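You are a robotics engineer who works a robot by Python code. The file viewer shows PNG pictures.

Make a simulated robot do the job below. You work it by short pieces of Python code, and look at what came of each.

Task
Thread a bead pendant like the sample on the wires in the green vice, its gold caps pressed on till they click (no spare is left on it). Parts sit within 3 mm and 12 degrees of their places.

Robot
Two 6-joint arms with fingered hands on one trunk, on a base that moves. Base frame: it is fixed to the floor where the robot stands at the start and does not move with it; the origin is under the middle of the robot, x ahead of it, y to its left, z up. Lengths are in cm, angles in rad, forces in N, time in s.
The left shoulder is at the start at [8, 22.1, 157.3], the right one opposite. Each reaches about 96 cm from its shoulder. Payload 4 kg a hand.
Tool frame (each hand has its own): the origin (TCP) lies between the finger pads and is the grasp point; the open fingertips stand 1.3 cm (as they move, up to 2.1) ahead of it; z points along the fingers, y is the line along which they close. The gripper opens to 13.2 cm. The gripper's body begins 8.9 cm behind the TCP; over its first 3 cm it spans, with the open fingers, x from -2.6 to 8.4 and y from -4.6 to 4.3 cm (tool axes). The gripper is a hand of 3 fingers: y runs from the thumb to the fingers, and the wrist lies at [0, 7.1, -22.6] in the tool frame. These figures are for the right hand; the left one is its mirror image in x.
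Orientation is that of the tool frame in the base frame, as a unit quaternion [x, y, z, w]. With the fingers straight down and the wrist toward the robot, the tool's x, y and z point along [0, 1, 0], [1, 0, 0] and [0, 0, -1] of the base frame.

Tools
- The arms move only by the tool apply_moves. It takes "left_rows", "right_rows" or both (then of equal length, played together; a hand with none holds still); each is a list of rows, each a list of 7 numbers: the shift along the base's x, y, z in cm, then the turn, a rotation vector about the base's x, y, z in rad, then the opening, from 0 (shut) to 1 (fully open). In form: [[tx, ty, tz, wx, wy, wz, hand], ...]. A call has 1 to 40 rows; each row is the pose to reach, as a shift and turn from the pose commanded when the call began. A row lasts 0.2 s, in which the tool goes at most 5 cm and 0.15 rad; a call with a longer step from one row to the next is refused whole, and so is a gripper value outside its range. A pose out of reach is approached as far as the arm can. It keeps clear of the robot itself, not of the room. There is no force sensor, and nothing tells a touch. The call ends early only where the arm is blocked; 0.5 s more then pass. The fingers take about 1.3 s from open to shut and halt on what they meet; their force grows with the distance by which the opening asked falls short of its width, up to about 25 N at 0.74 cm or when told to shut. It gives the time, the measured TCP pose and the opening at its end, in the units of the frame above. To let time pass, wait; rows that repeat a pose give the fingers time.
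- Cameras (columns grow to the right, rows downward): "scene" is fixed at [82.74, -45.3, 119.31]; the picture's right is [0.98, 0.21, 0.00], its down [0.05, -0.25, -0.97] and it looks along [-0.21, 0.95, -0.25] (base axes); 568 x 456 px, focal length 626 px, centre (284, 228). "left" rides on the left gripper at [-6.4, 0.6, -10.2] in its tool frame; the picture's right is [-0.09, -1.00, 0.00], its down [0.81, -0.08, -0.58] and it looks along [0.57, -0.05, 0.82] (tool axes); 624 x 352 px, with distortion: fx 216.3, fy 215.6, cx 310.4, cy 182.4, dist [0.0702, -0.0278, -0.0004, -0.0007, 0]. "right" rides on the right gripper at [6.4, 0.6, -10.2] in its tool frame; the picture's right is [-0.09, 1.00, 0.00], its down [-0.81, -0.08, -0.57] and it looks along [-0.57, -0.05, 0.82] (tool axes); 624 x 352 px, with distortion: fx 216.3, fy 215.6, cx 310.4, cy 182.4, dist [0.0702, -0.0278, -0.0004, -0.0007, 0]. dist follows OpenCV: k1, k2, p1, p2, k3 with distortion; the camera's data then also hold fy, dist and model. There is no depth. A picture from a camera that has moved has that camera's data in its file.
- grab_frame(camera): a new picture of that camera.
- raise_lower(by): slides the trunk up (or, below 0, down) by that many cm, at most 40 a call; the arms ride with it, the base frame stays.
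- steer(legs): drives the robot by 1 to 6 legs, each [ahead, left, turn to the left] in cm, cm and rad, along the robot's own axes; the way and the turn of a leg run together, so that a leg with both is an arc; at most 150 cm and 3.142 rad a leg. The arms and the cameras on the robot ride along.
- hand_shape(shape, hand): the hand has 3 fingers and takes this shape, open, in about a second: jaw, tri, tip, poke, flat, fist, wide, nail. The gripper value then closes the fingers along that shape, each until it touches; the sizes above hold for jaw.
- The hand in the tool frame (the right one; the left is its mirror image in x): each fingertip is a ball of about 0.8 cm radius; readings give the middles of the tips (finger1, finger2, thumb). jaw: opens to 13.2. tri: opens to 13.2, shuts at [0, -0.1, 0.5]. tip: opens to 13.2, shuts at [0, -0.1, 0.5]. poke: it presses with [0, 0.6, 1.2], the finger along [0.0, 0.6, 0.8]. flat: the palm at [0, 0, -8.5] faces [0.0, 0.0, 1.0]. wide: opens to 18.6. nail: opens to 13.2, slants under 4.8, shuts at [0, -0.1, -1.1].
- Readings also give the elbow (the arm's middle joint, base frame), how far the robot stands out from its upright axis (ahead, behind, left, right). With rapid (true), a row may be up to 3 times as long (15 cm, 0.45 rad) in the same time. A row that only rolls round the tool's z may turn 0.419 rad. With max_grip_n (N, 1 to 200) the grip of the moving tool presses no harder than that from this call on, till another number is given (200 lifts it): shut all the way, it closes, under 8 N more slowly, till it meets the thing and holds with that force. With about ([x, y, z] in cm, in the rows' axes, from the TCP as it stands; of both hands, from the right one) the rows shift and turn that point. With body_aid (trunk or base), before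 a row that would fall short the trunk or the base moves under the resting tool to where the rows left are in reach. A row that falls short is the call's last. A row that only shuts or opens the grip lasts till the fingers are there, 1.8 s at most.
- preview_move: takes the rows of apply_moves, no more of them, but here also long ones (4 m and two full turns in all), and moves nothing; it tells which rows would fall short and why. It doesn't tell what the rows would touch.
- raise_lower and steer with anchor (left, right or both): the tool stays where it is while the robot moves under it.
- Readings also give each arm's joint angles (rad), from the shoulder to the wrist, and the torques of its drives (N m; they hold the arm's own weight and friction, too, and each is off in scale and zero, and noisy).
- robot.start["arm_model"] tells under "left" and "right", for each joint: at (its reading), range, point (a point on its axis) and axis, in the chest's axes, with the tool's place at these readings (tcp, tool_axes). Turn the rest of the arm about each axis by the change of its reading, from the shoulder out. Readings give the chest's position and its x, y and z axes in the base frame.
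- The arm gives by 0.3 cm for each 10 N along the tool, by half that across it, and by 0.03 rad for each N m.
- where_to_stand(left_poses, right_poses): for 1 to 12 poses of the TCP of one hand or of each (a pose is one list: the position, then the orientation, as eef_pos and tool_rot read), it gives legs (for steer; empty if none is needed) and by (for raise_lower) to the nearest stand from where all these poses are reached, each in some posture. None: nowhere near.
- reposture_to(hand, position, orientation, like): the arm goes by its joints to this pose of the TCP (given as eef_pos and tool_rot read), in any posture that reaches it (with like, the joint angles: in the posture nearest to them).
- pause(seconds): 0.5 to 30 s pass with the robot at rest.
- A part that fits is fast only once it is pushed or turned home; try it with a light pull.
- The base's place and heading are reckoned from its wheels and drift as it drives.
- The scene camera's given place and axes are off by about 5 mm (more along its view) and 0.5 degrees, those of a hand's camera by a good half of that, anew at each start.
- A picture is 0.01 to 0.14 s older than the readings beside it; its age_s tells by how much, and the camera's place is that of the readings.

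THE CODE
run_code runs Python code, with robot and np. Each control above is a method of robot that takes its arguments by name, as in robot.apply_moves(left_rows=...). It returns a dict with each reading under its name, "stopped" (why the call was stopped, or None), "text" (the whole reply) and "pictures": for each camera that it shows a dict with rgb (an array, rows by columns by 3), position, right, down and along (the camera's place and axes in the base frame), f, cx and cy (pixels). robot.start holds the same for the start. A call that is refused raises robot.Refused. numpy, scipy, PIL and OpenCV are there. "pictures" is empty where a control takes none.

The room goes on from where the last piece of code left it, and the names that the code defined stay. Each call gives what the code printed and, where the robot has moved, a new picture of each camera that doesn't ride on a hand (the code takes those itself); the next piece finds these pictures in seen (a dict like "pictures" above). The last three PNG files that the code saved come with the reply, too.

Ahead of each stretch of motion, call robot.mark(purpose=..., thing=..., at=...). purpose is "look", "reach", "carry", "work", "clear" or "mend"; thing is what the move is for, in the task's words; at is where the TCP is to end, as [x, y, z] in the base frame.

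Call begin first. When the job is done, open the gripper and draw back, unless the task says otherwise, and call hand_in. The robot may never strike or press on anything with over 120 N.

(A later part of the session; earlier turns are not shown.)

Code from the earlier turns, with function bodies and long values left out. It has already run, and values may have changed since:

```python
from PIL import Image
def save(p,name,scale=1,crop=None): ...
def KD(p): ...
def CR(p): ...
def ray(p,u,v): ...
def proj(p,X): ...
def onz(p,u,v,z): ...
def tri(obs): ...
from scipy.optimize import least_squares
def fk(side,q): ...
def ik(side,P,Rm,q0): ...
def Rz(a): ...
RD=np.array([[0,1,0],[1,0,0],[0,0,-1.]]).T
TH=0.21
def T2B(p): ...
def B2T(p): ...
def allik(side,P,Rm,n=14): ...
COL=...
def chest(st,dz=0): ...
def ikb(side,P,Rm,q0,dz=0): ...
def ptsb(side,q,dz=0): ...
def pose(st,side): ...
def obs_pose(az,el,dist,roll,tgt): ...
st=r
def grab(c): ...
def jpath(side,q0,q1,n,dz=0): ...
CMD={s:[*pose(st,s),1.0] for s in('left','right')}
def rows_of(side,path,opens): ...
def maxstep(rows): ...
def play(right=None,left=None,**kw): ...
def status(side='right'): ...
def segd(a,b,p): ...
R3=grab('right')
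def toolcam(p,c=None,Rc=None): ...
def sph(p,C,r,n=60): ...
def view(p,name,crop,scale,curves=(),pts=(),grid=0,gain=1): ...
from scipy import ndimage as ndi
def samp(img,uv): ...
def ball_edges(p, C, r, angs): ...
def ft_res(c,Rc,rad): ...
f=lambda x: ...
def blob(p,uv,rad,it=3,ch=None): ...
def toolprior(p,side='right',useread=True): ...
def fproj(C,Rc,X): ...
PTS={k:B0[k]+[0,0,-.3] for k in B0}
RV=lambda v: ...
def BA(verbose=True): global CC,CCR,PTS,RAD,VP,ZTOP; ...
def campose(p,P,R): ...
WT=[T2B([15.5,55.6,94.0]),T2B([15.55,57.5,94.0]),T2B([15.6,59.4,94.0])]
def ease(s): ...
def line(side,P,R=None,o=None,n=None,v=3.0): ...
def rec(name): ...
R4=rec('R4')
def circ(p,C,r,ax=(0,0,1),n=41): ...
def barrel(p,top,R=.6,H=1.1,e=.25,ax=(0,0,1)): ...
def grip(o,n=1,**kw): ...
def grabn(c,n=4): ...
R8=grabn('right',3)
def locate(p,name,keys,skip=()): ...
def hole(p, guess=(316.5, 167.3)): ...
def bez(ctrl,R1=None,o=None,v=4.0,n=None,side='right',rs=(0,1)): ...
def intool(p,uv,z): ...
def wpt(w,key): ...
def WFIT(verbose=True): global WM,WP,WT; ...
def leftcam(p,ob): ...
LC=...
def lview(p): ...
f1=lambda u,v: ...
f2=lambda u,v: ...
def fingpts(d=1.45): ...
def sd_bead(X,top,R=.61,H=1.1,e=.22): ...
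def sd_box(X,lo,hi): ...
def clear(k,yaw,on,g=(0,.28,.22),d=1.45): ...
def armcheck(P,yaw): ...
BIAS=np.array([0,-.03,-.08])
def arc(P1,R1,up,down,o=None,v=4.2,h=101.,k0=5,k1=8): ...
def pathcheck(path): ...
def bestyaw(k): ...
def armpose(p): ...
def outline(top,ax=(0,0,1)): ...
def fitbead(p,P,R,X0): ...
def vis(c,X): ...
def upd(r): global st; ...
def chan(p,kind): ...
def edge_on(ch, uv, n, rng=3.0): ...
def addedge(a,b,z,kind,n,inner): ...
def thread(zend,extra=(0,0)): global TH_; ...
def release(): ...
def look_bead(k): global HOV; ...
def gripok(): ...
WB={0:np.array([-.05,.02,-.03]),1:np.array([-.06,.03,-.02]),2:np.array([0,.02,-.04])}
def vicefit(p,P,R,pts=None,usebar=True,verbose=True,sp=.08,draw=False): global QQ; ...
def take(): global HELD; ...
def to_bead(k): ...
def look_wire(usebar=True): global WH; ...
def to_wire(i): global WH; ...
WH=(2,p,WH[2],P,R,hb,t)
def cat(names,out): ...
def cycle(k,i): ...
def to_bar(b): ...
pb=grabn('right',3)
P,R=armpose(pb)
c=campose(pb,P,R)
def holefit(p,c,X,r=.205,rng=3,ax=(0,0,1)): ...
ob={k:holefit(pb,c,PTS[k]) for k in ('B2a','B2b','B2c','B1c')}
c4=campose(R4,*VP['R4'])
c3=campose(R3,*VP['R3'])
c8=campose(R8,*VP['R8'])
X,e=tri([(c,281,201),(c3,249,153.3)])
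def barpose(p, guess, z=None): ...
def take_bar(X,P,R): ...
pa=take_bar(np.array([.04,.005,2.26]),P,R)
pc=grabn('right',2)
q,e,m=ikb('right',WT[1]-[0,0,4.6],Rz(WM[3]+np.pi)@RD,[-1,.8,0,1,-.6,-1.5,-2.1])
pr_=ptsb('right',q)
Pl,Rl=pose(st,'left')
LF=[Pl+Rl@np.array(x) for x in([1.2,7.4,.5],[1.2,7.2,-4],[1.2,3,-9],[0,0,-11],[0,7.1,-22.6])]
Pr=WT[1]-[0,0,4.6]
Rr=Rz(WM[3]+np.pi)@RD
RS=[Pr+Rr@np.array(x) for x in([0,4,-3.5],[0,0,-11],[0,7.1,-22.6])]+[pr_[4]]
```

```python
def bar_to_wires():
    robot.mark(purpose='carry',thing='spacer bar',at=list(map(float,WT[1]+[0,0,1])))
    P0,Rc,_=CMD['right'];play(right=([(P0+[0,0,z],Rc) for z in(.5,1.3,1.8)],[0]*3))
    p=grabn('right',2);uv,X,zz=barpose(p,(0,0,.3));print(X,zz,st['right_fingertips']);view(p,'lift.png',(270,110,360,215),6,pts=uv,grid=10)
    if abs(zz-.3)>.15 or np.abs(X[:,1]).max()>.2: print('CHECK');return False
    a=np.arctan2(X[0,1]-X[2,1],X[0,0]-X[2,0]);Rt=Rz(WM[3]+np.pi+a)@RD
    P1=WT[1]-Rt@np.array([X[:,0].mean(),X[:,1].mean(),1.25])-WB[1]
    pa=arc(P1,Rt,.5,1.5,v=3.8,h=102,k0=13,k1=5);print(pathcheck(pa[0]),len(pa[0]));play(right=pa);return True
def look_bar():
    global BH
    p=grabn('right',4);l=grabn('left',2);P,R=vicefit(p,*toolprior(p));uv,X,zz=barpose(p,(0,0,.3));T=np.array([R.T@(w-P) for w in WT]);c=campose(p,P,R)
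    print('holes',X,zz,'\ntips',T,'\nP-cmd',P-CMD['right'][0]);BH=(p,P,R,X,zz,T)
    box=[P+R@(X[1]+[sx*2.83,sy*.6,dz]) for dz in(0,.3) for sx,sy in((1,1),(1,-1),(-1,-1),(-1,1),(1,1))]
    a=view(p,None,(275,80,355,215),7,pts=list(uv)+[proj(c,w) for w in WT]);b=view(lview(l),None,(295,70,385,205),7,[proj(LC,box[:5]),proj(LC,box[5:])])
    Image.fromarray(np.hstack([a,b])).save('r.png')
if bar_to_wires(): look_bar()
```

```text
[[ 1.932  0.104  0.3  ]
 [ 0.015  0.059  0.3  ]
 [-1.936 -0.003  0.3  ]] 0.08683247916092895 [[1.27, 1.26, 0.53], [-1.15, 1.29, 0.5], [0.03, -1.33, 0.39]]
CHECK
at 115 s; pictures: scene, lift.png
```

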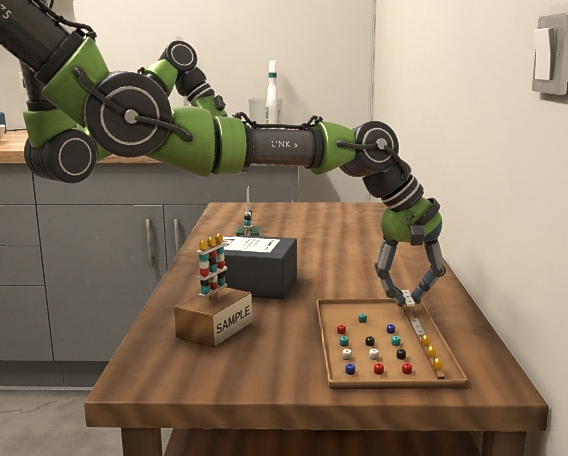

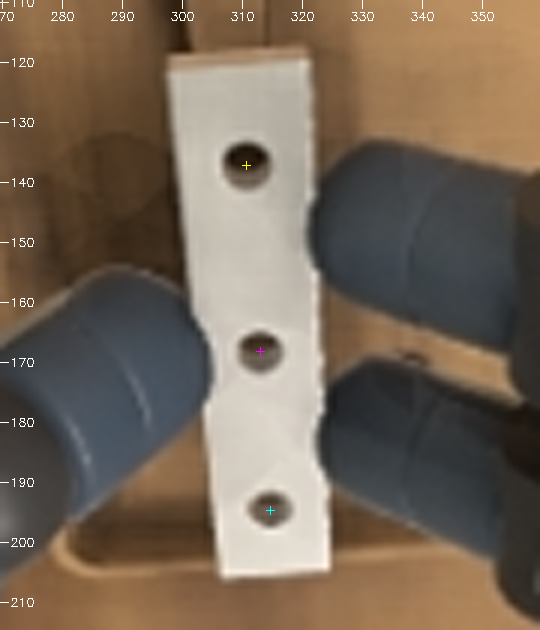

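```python
BL,BW=2.83,.595
def barfit(p,x0=None,verbose=True):
    x0=np.array([0,.03,.3,0,0,.02]) if x0 is None else x0
    x=x0.copy();tc=toolcam(p,CC,CCR);g=ndi.gaussian_filter(p['rgb'].astype(float).min(2),.5)/255
    M=[];N=[]
    for s in np.linspace(-2.6,2.6,21):
        if abs(s)>.55: M.append([s,-BW,0]);N.append([0,-1,0])
        if abs(abs(s)-1.2)>.55: M.append([s,BW,0]);N.append([0,1,0])
    for s in np.linspace(-.45,.45,6): M+=[[BL,s,0],[-BL,s,0]];N+=[[1,0,0],[-1,0,0]]
    for j in(1,0,-1):
        for a in np.linspace(0,2*np.pi,12,endpoint=False): d=np.array([np.cos(a),np.sin(a),0]);M.append(d*.205+[1.896*j,0,0]);N.append(-d)
    M=np.array(M);N=np.array(N);tf=lambda x,Q:Q@RV(x[3:6]).T+x[:3]
    for rng in(3,1.8,1.2):
        uv=fproj(CC,CCR,tf(x,M));n=fproj(CC,CCR,tf(x,M+.05*N))-uv;n/=np.linalg.norm(n,axis=1)[:,None]
        t,s=edge_on(g,uv,n,rng);Q=uv+t[:,None]*n;ok=s>.025
        f=lambda y:np.r_[(y[:6]-x0)/[.3,.3,.05,.04,.02,.1],y[6]/.5,((((fproj(CC,CCR,tf(y,M))-Q)*n).sum(1)+y[6])/.5)[ok]]
        r=least_squares(f,np.r_[x[:6],0],loss='soft_l1');x=r.x
    H=tf(x,np.array([[1.896*j,0,0] for j in(1,0,-1)]))
    if verbose: print('bar',x,'rms',np.std(r.fun[7:]).round(2)*.5,ok.sum())
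    return x[:6],H
p=grabn('right',2)
for q in(pa,pc,p): x,H=barfit(q)
def bar_carry(x,H):
    Rt=Rz(WM[3]+np.pi+x[5])@RD
    P1=WT[1]-Rt@np.array([H[1,0],H[1,1],1.2])-WB[1]
    pa=arc(P1,Rt,.5,1.5,v=3.8,h=102,k0=13,k1=5);print(pathcheck(pa[0]),len(pa[0]));play(right=pa)
def look_bar():
    global BH
    p=grabn('right',4);l=grabn('left',2);P,R=vicefit(p,*toolprior(p));x,H=barfit(p,xb);T=np.array([R.T@(w-P) for w in WT]);c=campose(p,P,R)
    print('holes',H,'\ntips',T,'\nP-cmd',P-CMD['right'][0]);BH=(p,P,R,x,H,T)
    box=[P+R@(x[:3]+RV(x[3:])@[sx*BL,sy*BW,dz]) for dz in(0,.3) for sx,sy in((1,1),(1,-1),(-1,-1),(-1,1),(1,1))]
    a=view(p,None,(275,80,355,215),7,[proj(c,box[:5])],pts=[proj(c,P+R@h) for h in H]+[proj(c,w) for w in WT]);b=view(lview(l),None,(295,70,385,205),7,[proj(LC,box[:5]),proj(LC,box[5:])])
    Image.fromarray(np.hstack([a,b])).save('r.png')
xb=x.copy();xb[2]=.3;xb[3:5]=0
bar_carry(x,H);look_bar()
```

```text
bar [ 0.013 -0.035  0.281  0.004  0.01  -0.004 -0.034] rms 0.245 77
bar [ 0.026 -0.007  0.29  -0.002  0.008  0.022 -0.023] rms 0.25 77
bar [ 0.036  0.048  0.242  0.004 -0.005  0.026 -0.086] rms 0.285 77
joint margin 0.30, forearm-sample 13.6, box 8.7 21
fit [ 0.041 -0.018  0.036 -0.001 -0.    -0.001] n 42 edge res {0: 0.2, 1: -0.05, 2: 0.1, 5: 0.0, 6: 0.0, 7: -0.2} []
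bar [ 0.003  0.002  0.263  0.011 -0.004  0.021 -0.066] rms 0.35 77
holes [[ 1.898  0.041  0.272]
 [ 0.003  0.002  0.263]
 [-1.893 -0.036  0.254]] 
tips [[ 1.941  0.103  1.213]
 [ 0.046  0.069  1.216]
 [-1.849  0.035  1.22 ]] 
P-cmd [-0.004  0.046  0.017]
at 120 s; pictures: scene, r.png
```

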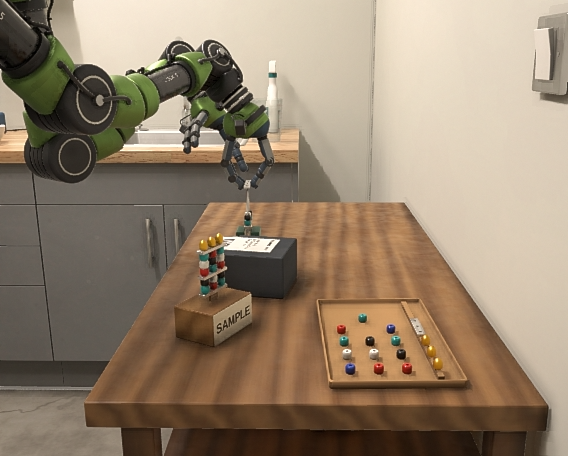

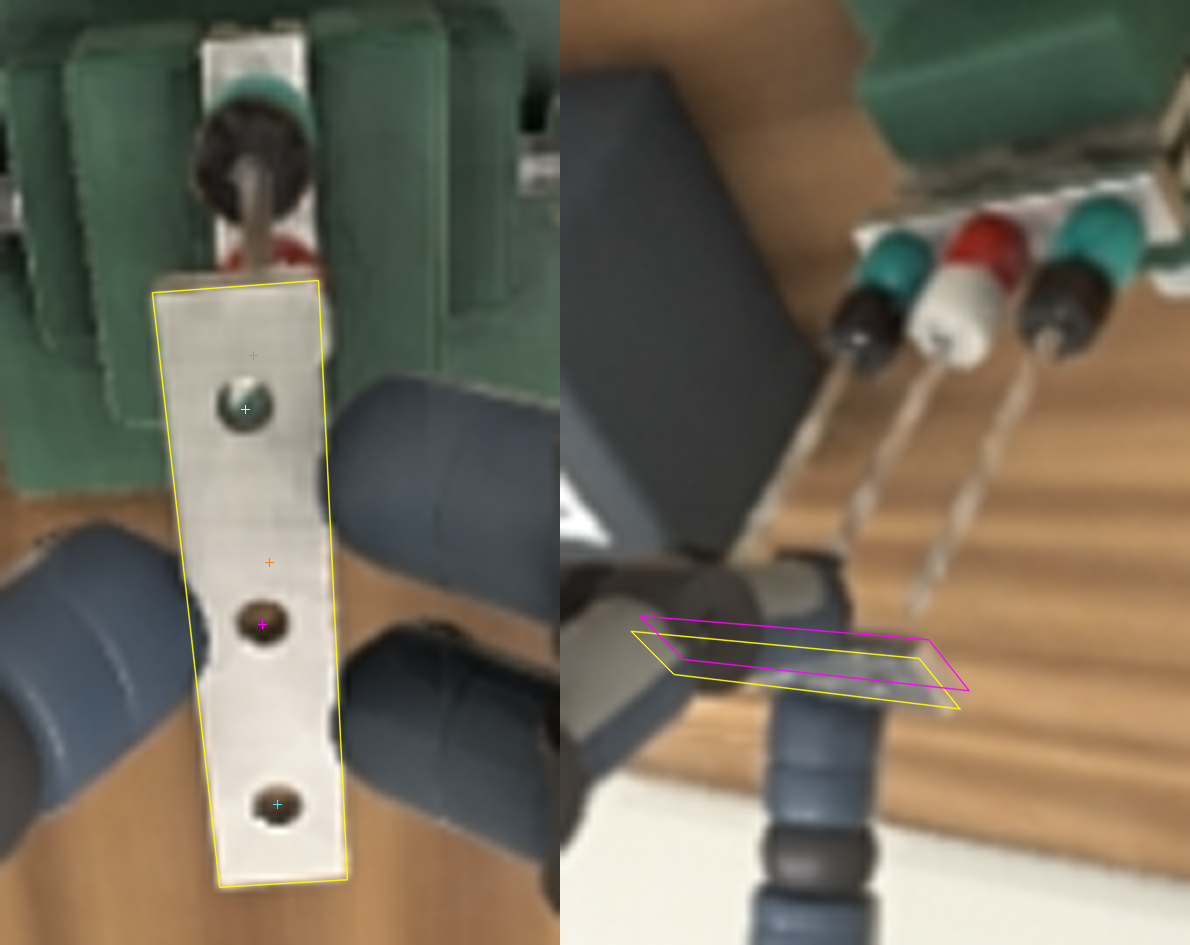

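```python
def bar_on(D=1.7):
    p,P,R,x,H,T=BH;P0,Rc,_=CMD['right'];m=(T-H).mean(0);dl=R@np.array([m[0],m[1]+.01,0])
    play(right=([(P0+dl-[0,0,z],Rc) for z in(.12,.45,.8,1.25,D)],[0]*5))
    q=grabn('right',2);P2,R2_=vicefit(q,*toolprior(q));x2,H2=barfit(q,xb);T2=np.array([R2_.T@(w-P2) for w in WT]);print(H2,T2,st['right_joint torques'])
    c=campose(q,P2,R2_);a=view(q,None,(275,90,355,225),7,pts=[proj(c,w) for w in WT]);b=view(grab('left'),None,(295,70,385,205),7)
    Image.fromarray(np.hstack([a,b])).save('r.png');return P2,R2_,H2,T2
BO=bar_on()
```

```text
fit [ 0.012  0.104  0.102 -0.    -0.    -0.002] n 40 edge res {0: 0.06, 1: -0.08, 2: 0.21, 5: -0.05, 6: 0.04, 7: -0.09} []
bar [ 0.058  0.005  0.154  0.024  0.002  0.02  -0.271] rms 0.32 75
[[ 1.953  0.042  0.152]
 [ 0.058  0.005  0.154]
 [-1.838 -0.033  0.157]] [[ 1.863  0.004 -0.476]
 [-0.032 -0.031 -0.471]
 [-1.927 -0.066 -0.466]] [-1.15, 22.71, 0.35, 7.1, -0.6, 0.4, -0.01]
at 121 s; pictures: scene, r.png
```

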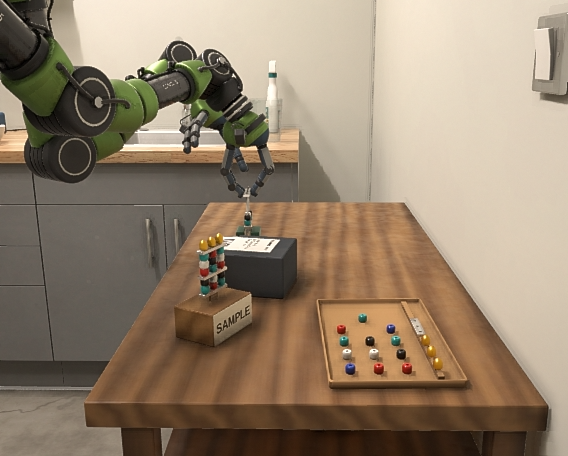

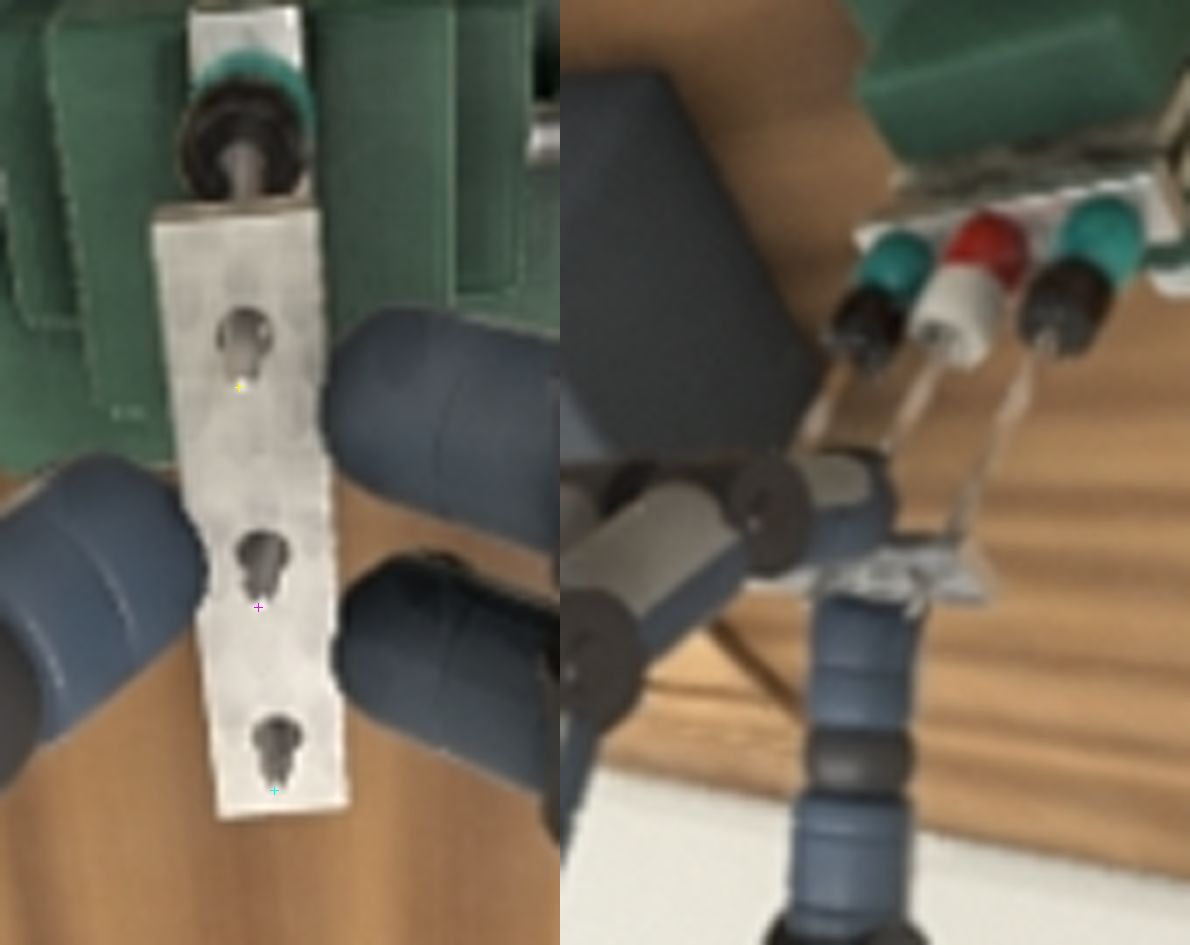

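```python
P0,Rc,_=CMD['right'];pa_=line('right',P0+Rc@[-.02,-.02,0]-[0,0,3.85],n=6)
pv=robot.preview_move(right_rows=rows_of('right',*pa_));print(pv['text'])
if 'every row is in reach' in pv['text']:
    play(right=pa_);status();print(st['right_joint torques'])
    q=grabn('right',2);l=grabn('left',2)
    P2,R2_=vicefit(q,*toolprior(q));print(R2_.T@(WT[1]-P2))
    a=view(q,None,(275,90,355,260),5);b=view(l,None,(295,50,405,220),5)
    Image.fromarray(np.hstack([a,b])).save('r.png')
```

```text
every row is in reach
right fingertips at the last pose, as now bent (base frame): [[48.1, 71.8, 89.1], [47.7, 74.1, 89.1], [50.4, 73.5, 89.2]]
right t 122.8 T [15.452 57.288 89.73 ] err [-0.067  0.071  0.056] rot [ 0.003 -0.003 -0.004] gap 1.05 [[1.27, 1.26, 0.53], [-1.19, 1.21, 0.53], [0.03, -1.33, 0.39]] q [-1.058, 0.702, 0.0, 0.955, -0.621, -1.319, -2.023] chest [11.27, 33.2, 139.39]
[-0.93, 22.45, 0.35, 7.15, -0.67, 0.35, 0.0]
fit [ 0.01   0.019  0.029 -0.001 -0.    -0.001] n 37 edge res {0: 0.1, 1: -0.05, 2: 0.1, 6: -0.11, 7: -0.1} []
[-0.013 -0.027 -4.23 ]
at 123 s; pictures: scene, r.png
```

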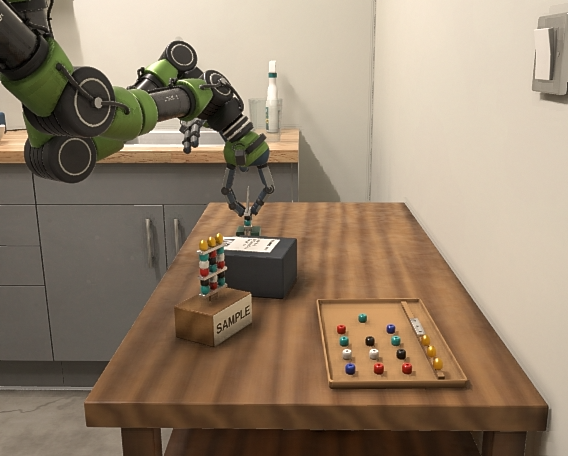

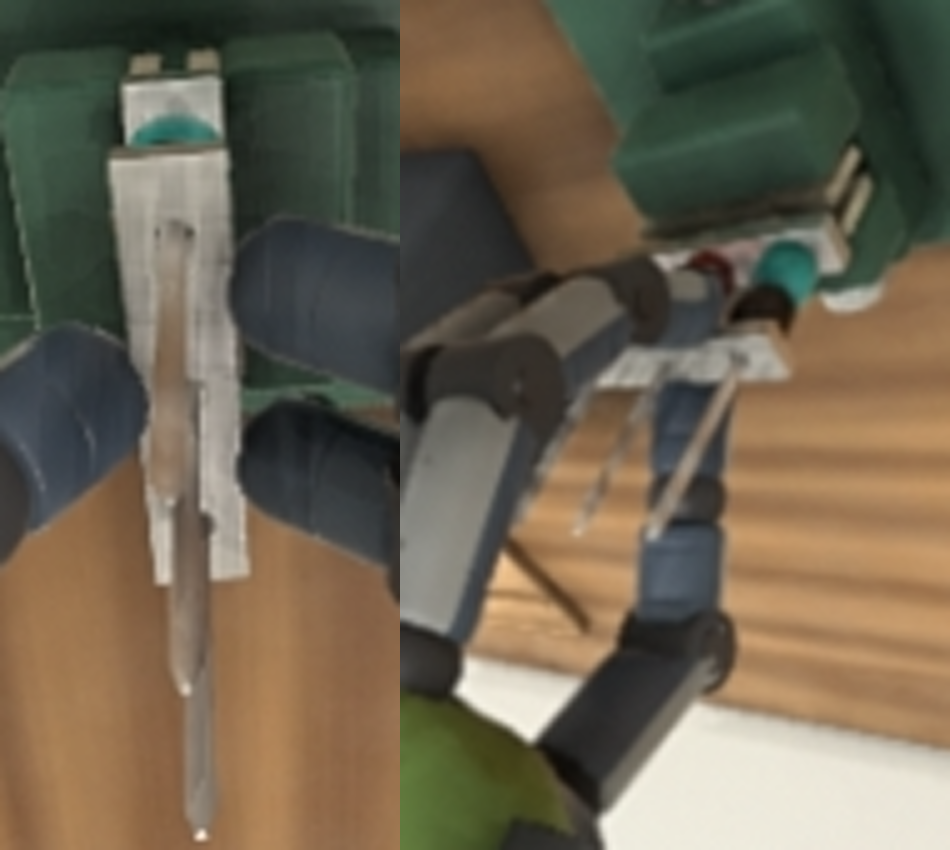

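```python
def to_bead(k,up=2.0,hold=0):
    y,c=bestyaw(k);Rt=Rz(TH+y)@RD;P1=PTS[k]-Rt@np.array([0,.3,2.5])-BIAS
    robot.mark(purpose='reach',thing=COL[k]+' bead',at=list(map(float,P1-[0,0,2.35])))
    pa=arc(P1,Rt,up,1.5,o=.095,k0=4,k1=12);print('yaw %.2f clearance %.2f'%(y,c),pathcheck(pa[0]),len(pa[0]))
    for j in range(hold): pa[1][j]=CMD['right'][2]
    play(right=pa);return look_bead(k)
def rest(k,i,**kw):
    if not to_bead(k,**kw): print('CHECK the bead');return
    take()
    if not gripok(): print('CHECK the grip');return
    to_wire(i)
    p=WH[1];view(p,'h.png',(298,145,338,185),12,pts=[hole(p)],grid=5,gain=1.8)
    cat(['rel.png','hov.png'],'a.png');cat(['grip.png','h.png'],'b.png');cat(['r.png'],'c.png')
def cycle(k,i):
    release();rest(k,i)
robot.mark(purpose='clear',thing='spacer bar',at=list(map(float,CMD['right'][0]+[0,0,6.5])))
grip(.15);q=grab('right');l=grab('left')
Image.fromarray(np.hstack([view(q,None,(275,60,355,190),5,gain=1.3),view(l,None,(305,70,395,200),5)])).save('rel.png')
print(st['right_fingertips'])
WB[0]=np.array([-.025,.01,.01])
rest((0,3),2,up=6.5,hold=5)
```

```text
[[1.23, 1.79, 0.49], [-1.11, 1.66, 0.43], [0.0, -1.79, 0.38]]
yaw 1.85 clearance 0.28 joint margin 0.18, forearm-sample 10.5, box 6.4 21
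outline in tool [0.102 0.395 2.507] hole in tool [0.101 0.404 2.507] shift from map [-0.167  0.018 -0.   ]
torque before [19.11, 6.73] down [18.59, 6.1] shut [17.38, 6.33] hole open [317.5 169.3] shut [318.7 168.4] tips [[1.23, 1.09, 0.54], [-1.22, 1.02, 0.55], [-0.07, -0.99, 0.39]] gap 0.26
joint margin 0.14, forearm-sample 9.6, box 6.0 22
fit [ 0.004  0.087  0.011 -0.001 -0.    -0.   ] n 57 edge res {0: 0.1, 1: -0.16, 2: 0.19, 3: -0.09, 4: -0.09, 5: 0.07, 6: -0.08, 7: -0.2} []
hole [318.5 168.1] [0.026 0.379 0.24 ] tip in tool [0.023 0.415 1.938] miss [-0.003  0.036] P-cmd [-0.013  0.072 -0.012] [[1.2, 0.89, 0.48], [-1.22, 1.02, 0.55], [0.04, -1.0, 0.47]]
at 136 s; pictures: scene, a.png, b.png, c.png
```

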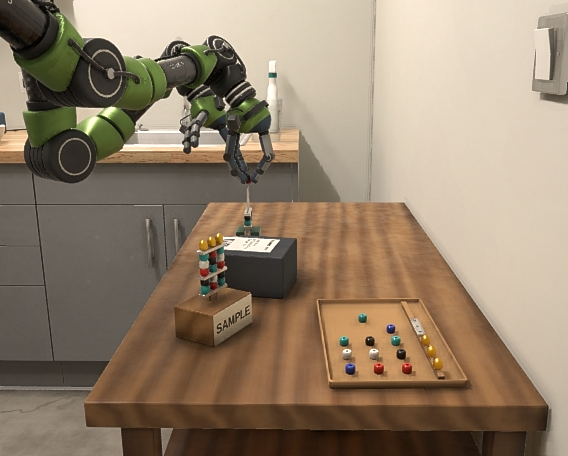

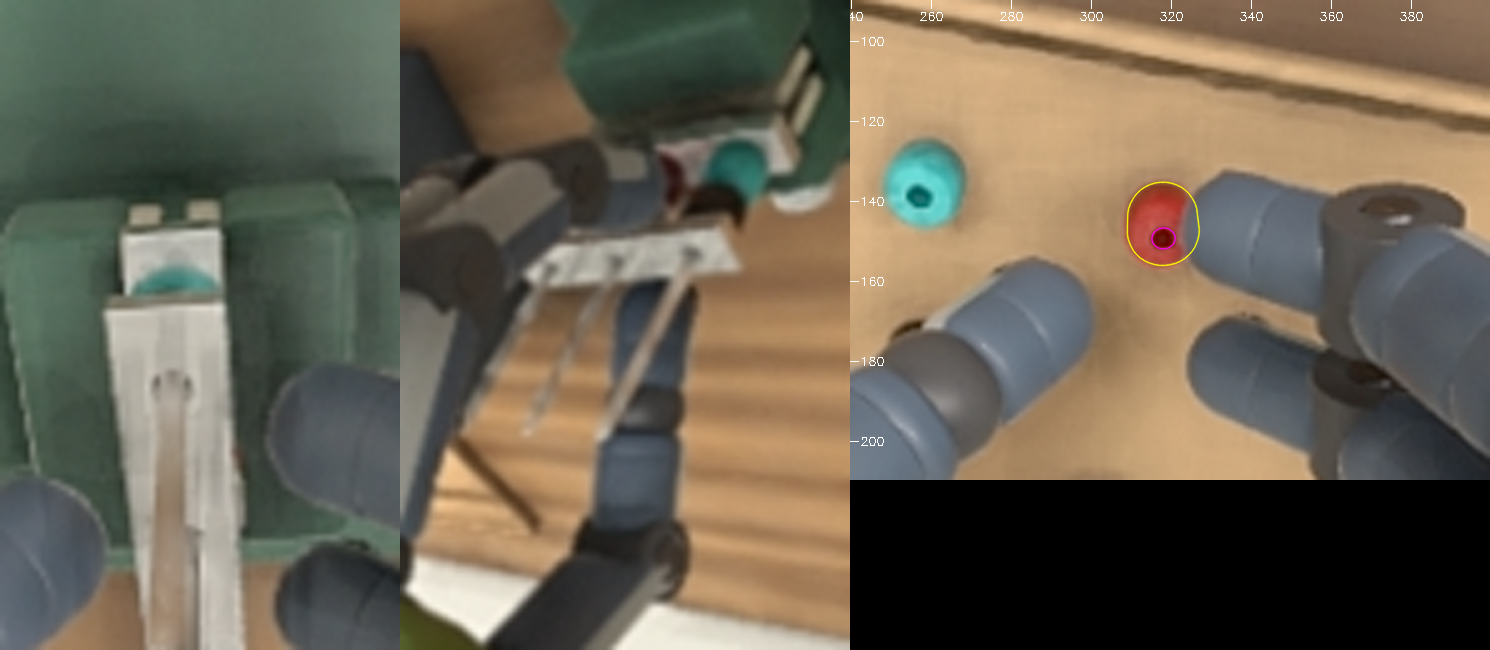

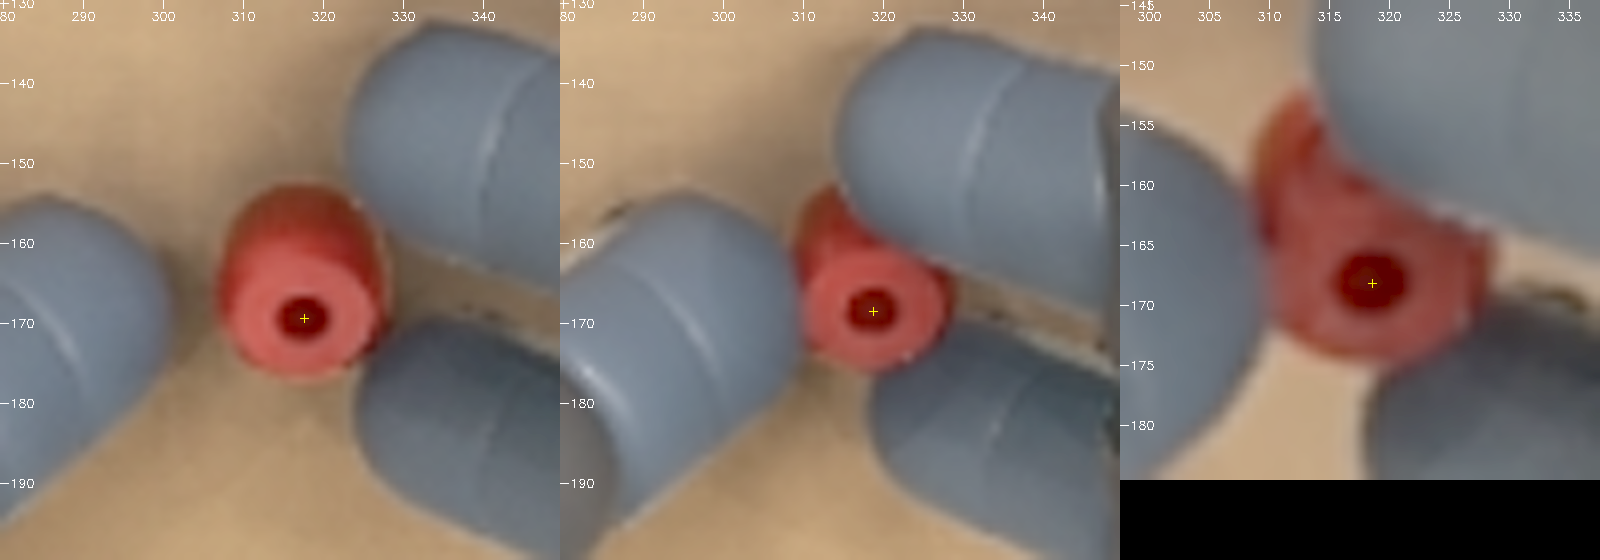

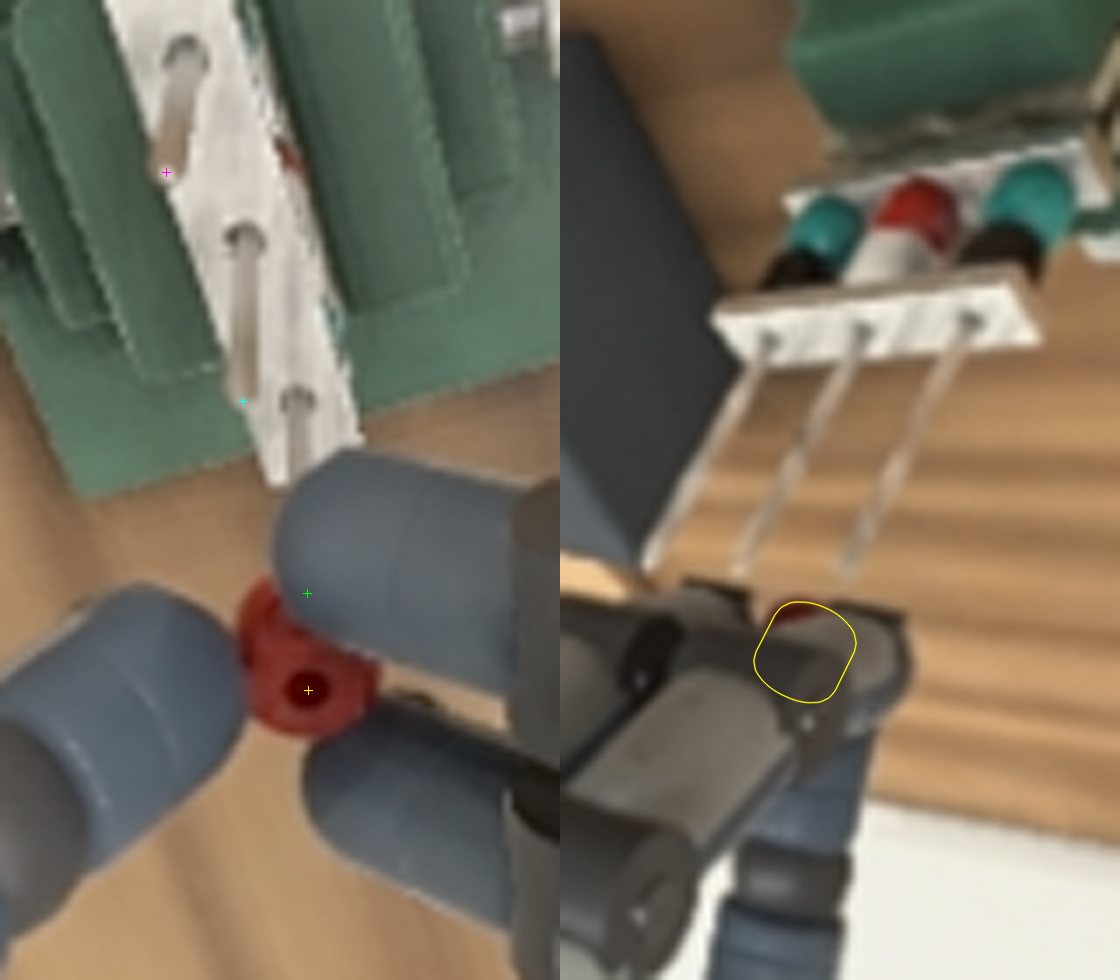

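```python
thread(.15,(.02,0))
```

```text
after: tip in tool [0.017 0.374 0.147] hole was [318.5 168.1] now [316.2 167. ] torque [24.05, 7.01] [24.13, 6.98] [[1.2, 0.89, 0.48], [-1.22, 1.02, 0.55], [0.04, -1.0, 0.47]]
at 137 s; pictures: scene, r.png
```

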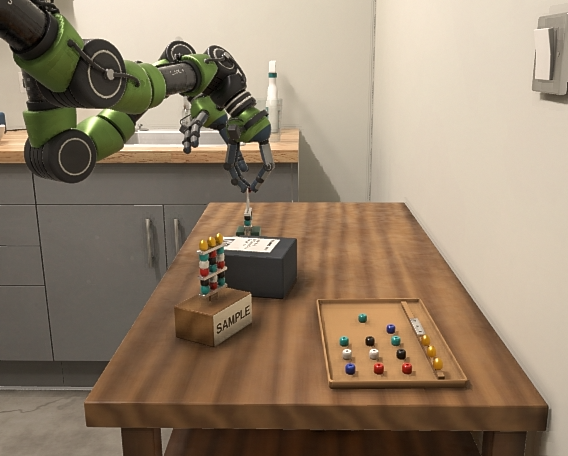

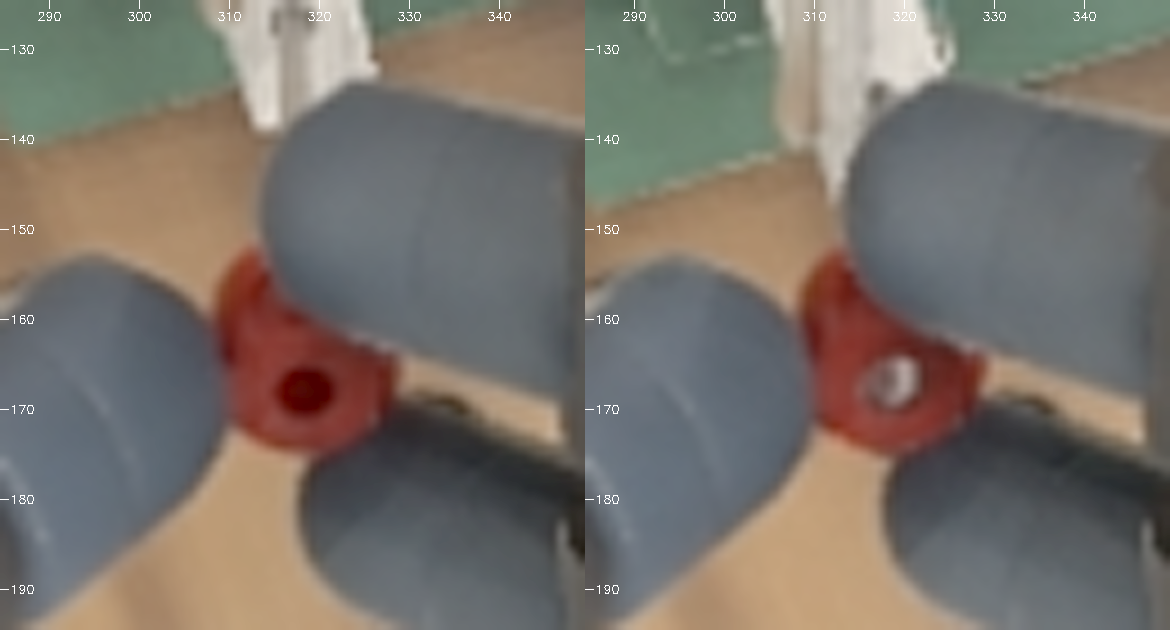

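```python
WB[2]=np.array([-.025,.06,-.03])
cycle((1,4),1)
```

```text
yaw 2.90 clearance 1.97 joint margin 0.39, forearm-sample 10.2, box 6.4 19
outline in tool [0.062 0.258 2.508] hole in tool [0.046 0.257 2.508] shift from map [ 0.033 -0.062  0.003]
torque before [18.44, 7.26] down [18.7, 7.17] shut [18.29, 6.46] hole open [318.6 168.6] shut [314.  168.7] tips [[1.18, 0.81, 0.6], [-1.23, 0.89, 0.54], [-0.01, -1.18, 0.49]] gap 0.29
joint margin 0.43, forearm-sample 9.2, box 5.9 21
fit [-0.041 -0.01   0.068  0.     0.    -0.001] n 47 edge res {0: 0.1, 1: -0.02, 2: 0.01, 3: 0.07, 5: -0.0, 6: 0.1, 7: 0.06} []
hole [316.  168.7] [-0.001  0.233  0.24 ] tip in tool [-0.086  0.148  1.895] miss [-0.085 -0.085] P-cmd [ 0.024 -0.042 -0.005] [[1.15, 0.75, 0.5], [-1.26, 1.02, 0.44], [-0.01, -1.1, 0.35]]
at 150 s; pictures: scene, a.png, b.png, c.png
```

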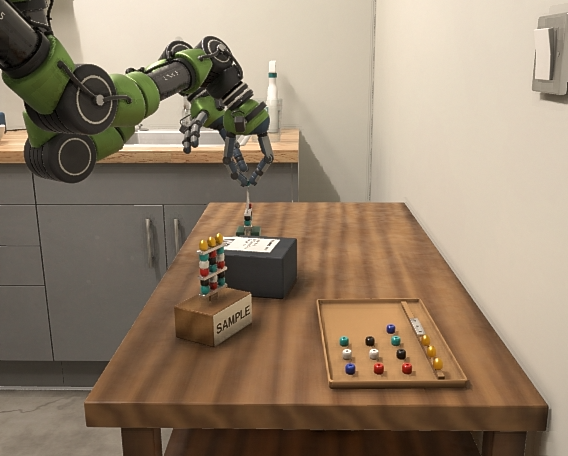

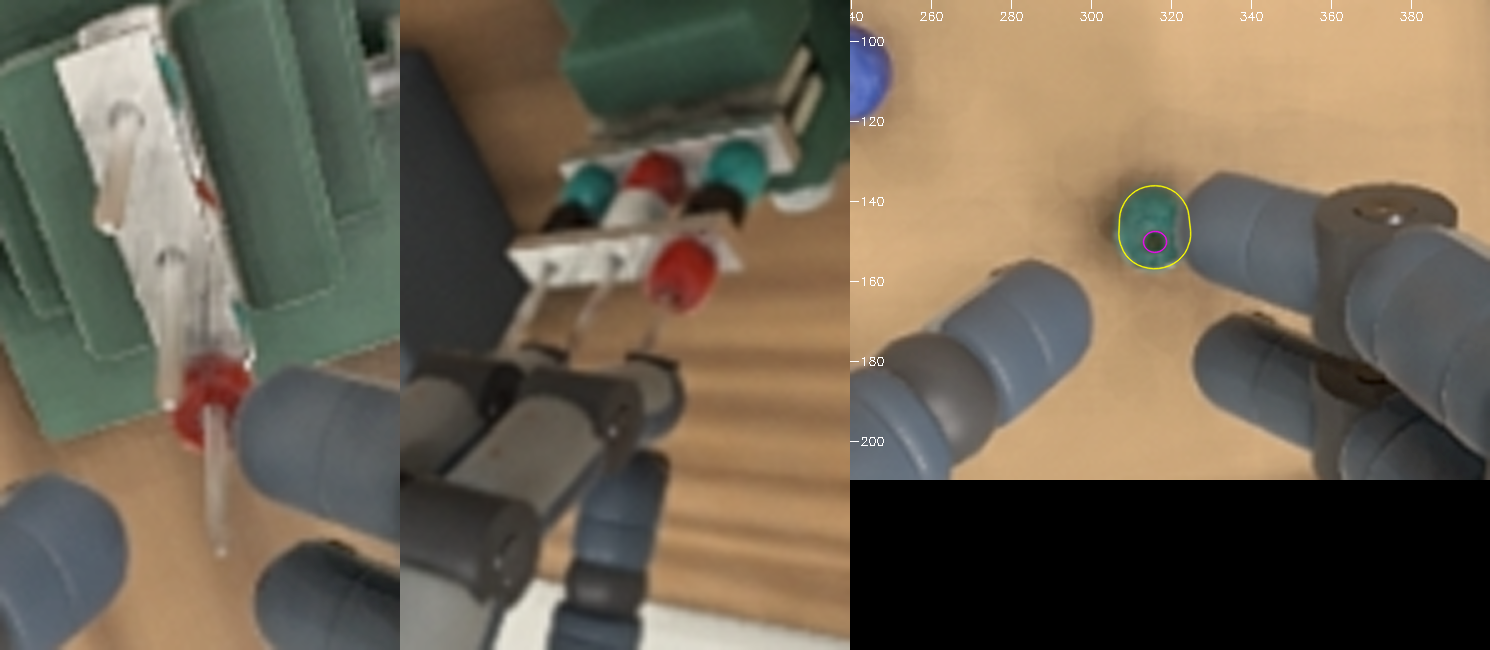

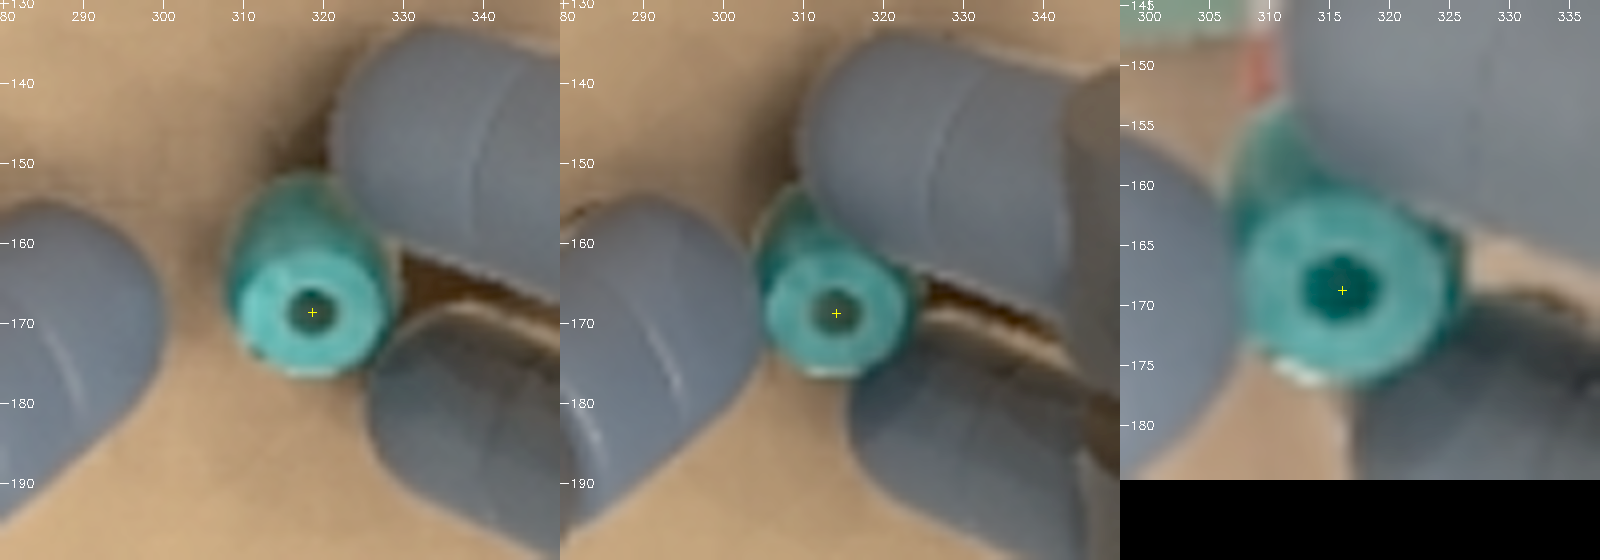

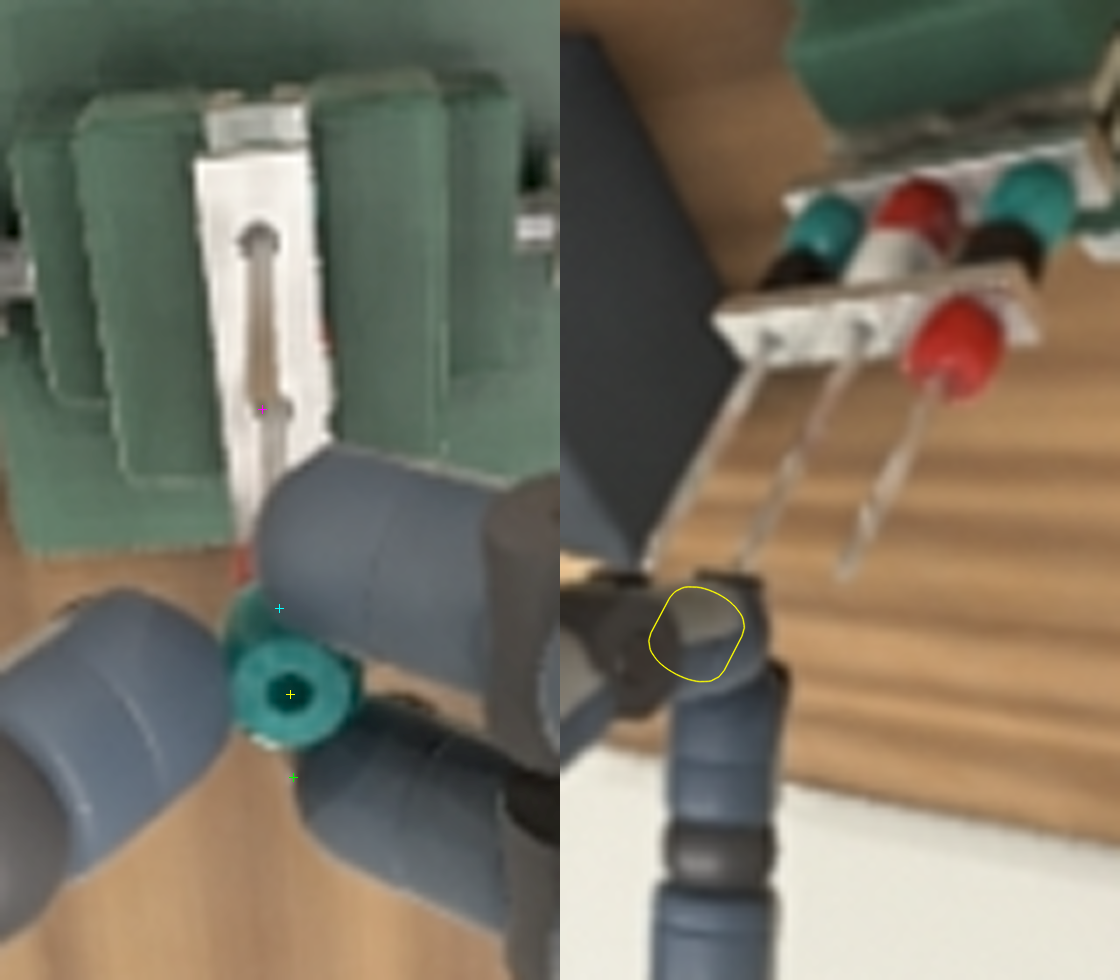

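```python
thread(.4)
```

```text
after: tip in tool [0.051 0.256 0.44 ] hole was [316.  168.7] now [316.  169.3] torque [23.15, 7.18] [22.67, 7.04] [[1.15, 0.75, 0.5], [-1.26, 1.02, 0.44], [-0.01, -1.1, 0.35]]
at 151 s; pictures: scene, r.png
```

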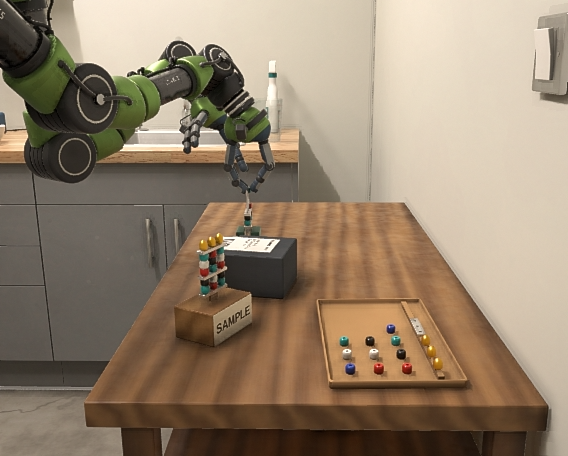

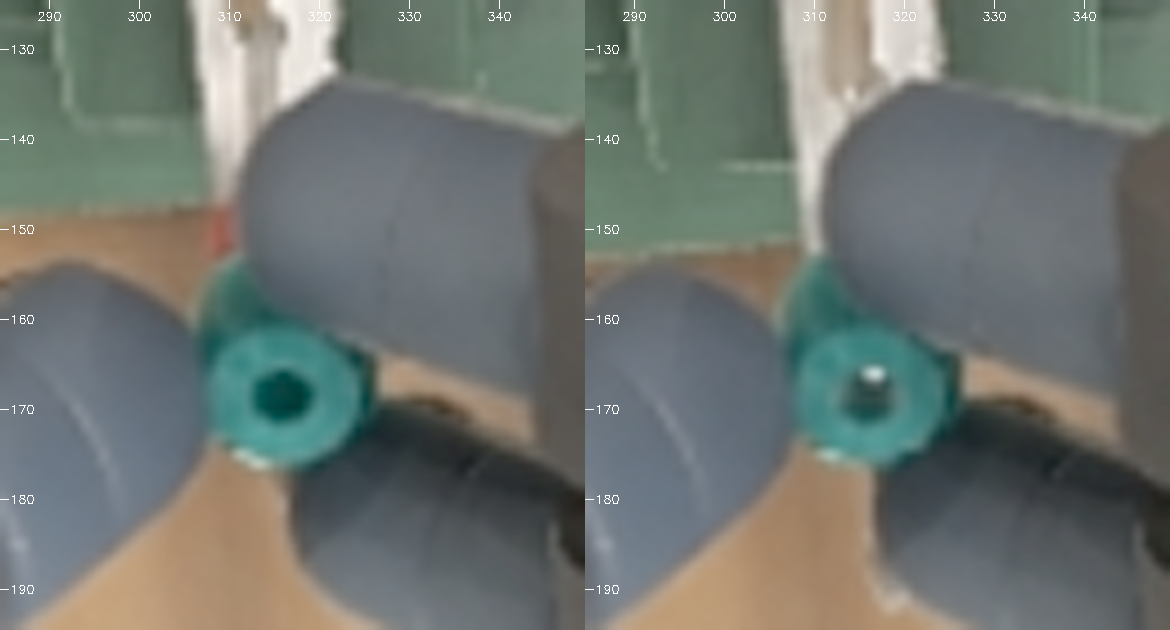

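```python
WB[1]=np.array([0,.015,0])
cycle((1,0),0)
```

```text
yaw 2.30 clearance 0.27 joint margin 0.33, forearm-sample 13.9, box 8.1 24
outline in tool [0.168 0.323 2.512] hole in tool [0.161 0.341 2.512] shift from map [-0.104 -0.103 -0.   ]
torque before [18.68, 7.18] down [17.85, 6.53] shut [17.08, 6.76] hole open [317.  167.8] shut [317.7 168.7] tips [[1.26, 0.93, 0.51], [-1.18, 0.98, 0.49], [-0.04, -1.11, 0.4]] gap 0.3
joint margin 0.37, forearm-sample 13.2, box 8.4 26
fit [-0.007 -0.04   0.058 -0.001 -0.    -0.   ] n 40 edge res {0: 0.21, 1: -0.11, 2: 0.09, 3: 0.39, 6: -0.06, 7: -0.18} []
hole [317.7 168.7] [-0.01  0.33  0.24] tip in tool [0.014 0.409 1.923] miss [0.024 0.079] P-cmd [0.036 0.077 0.032] [[1.26, 0.93, 0.51], [-1.18, 0.98, 0.49], [-0.07, -0.92, 0.42]]
at 166 s; pictures: scene, a.png, b.png, c.png
```

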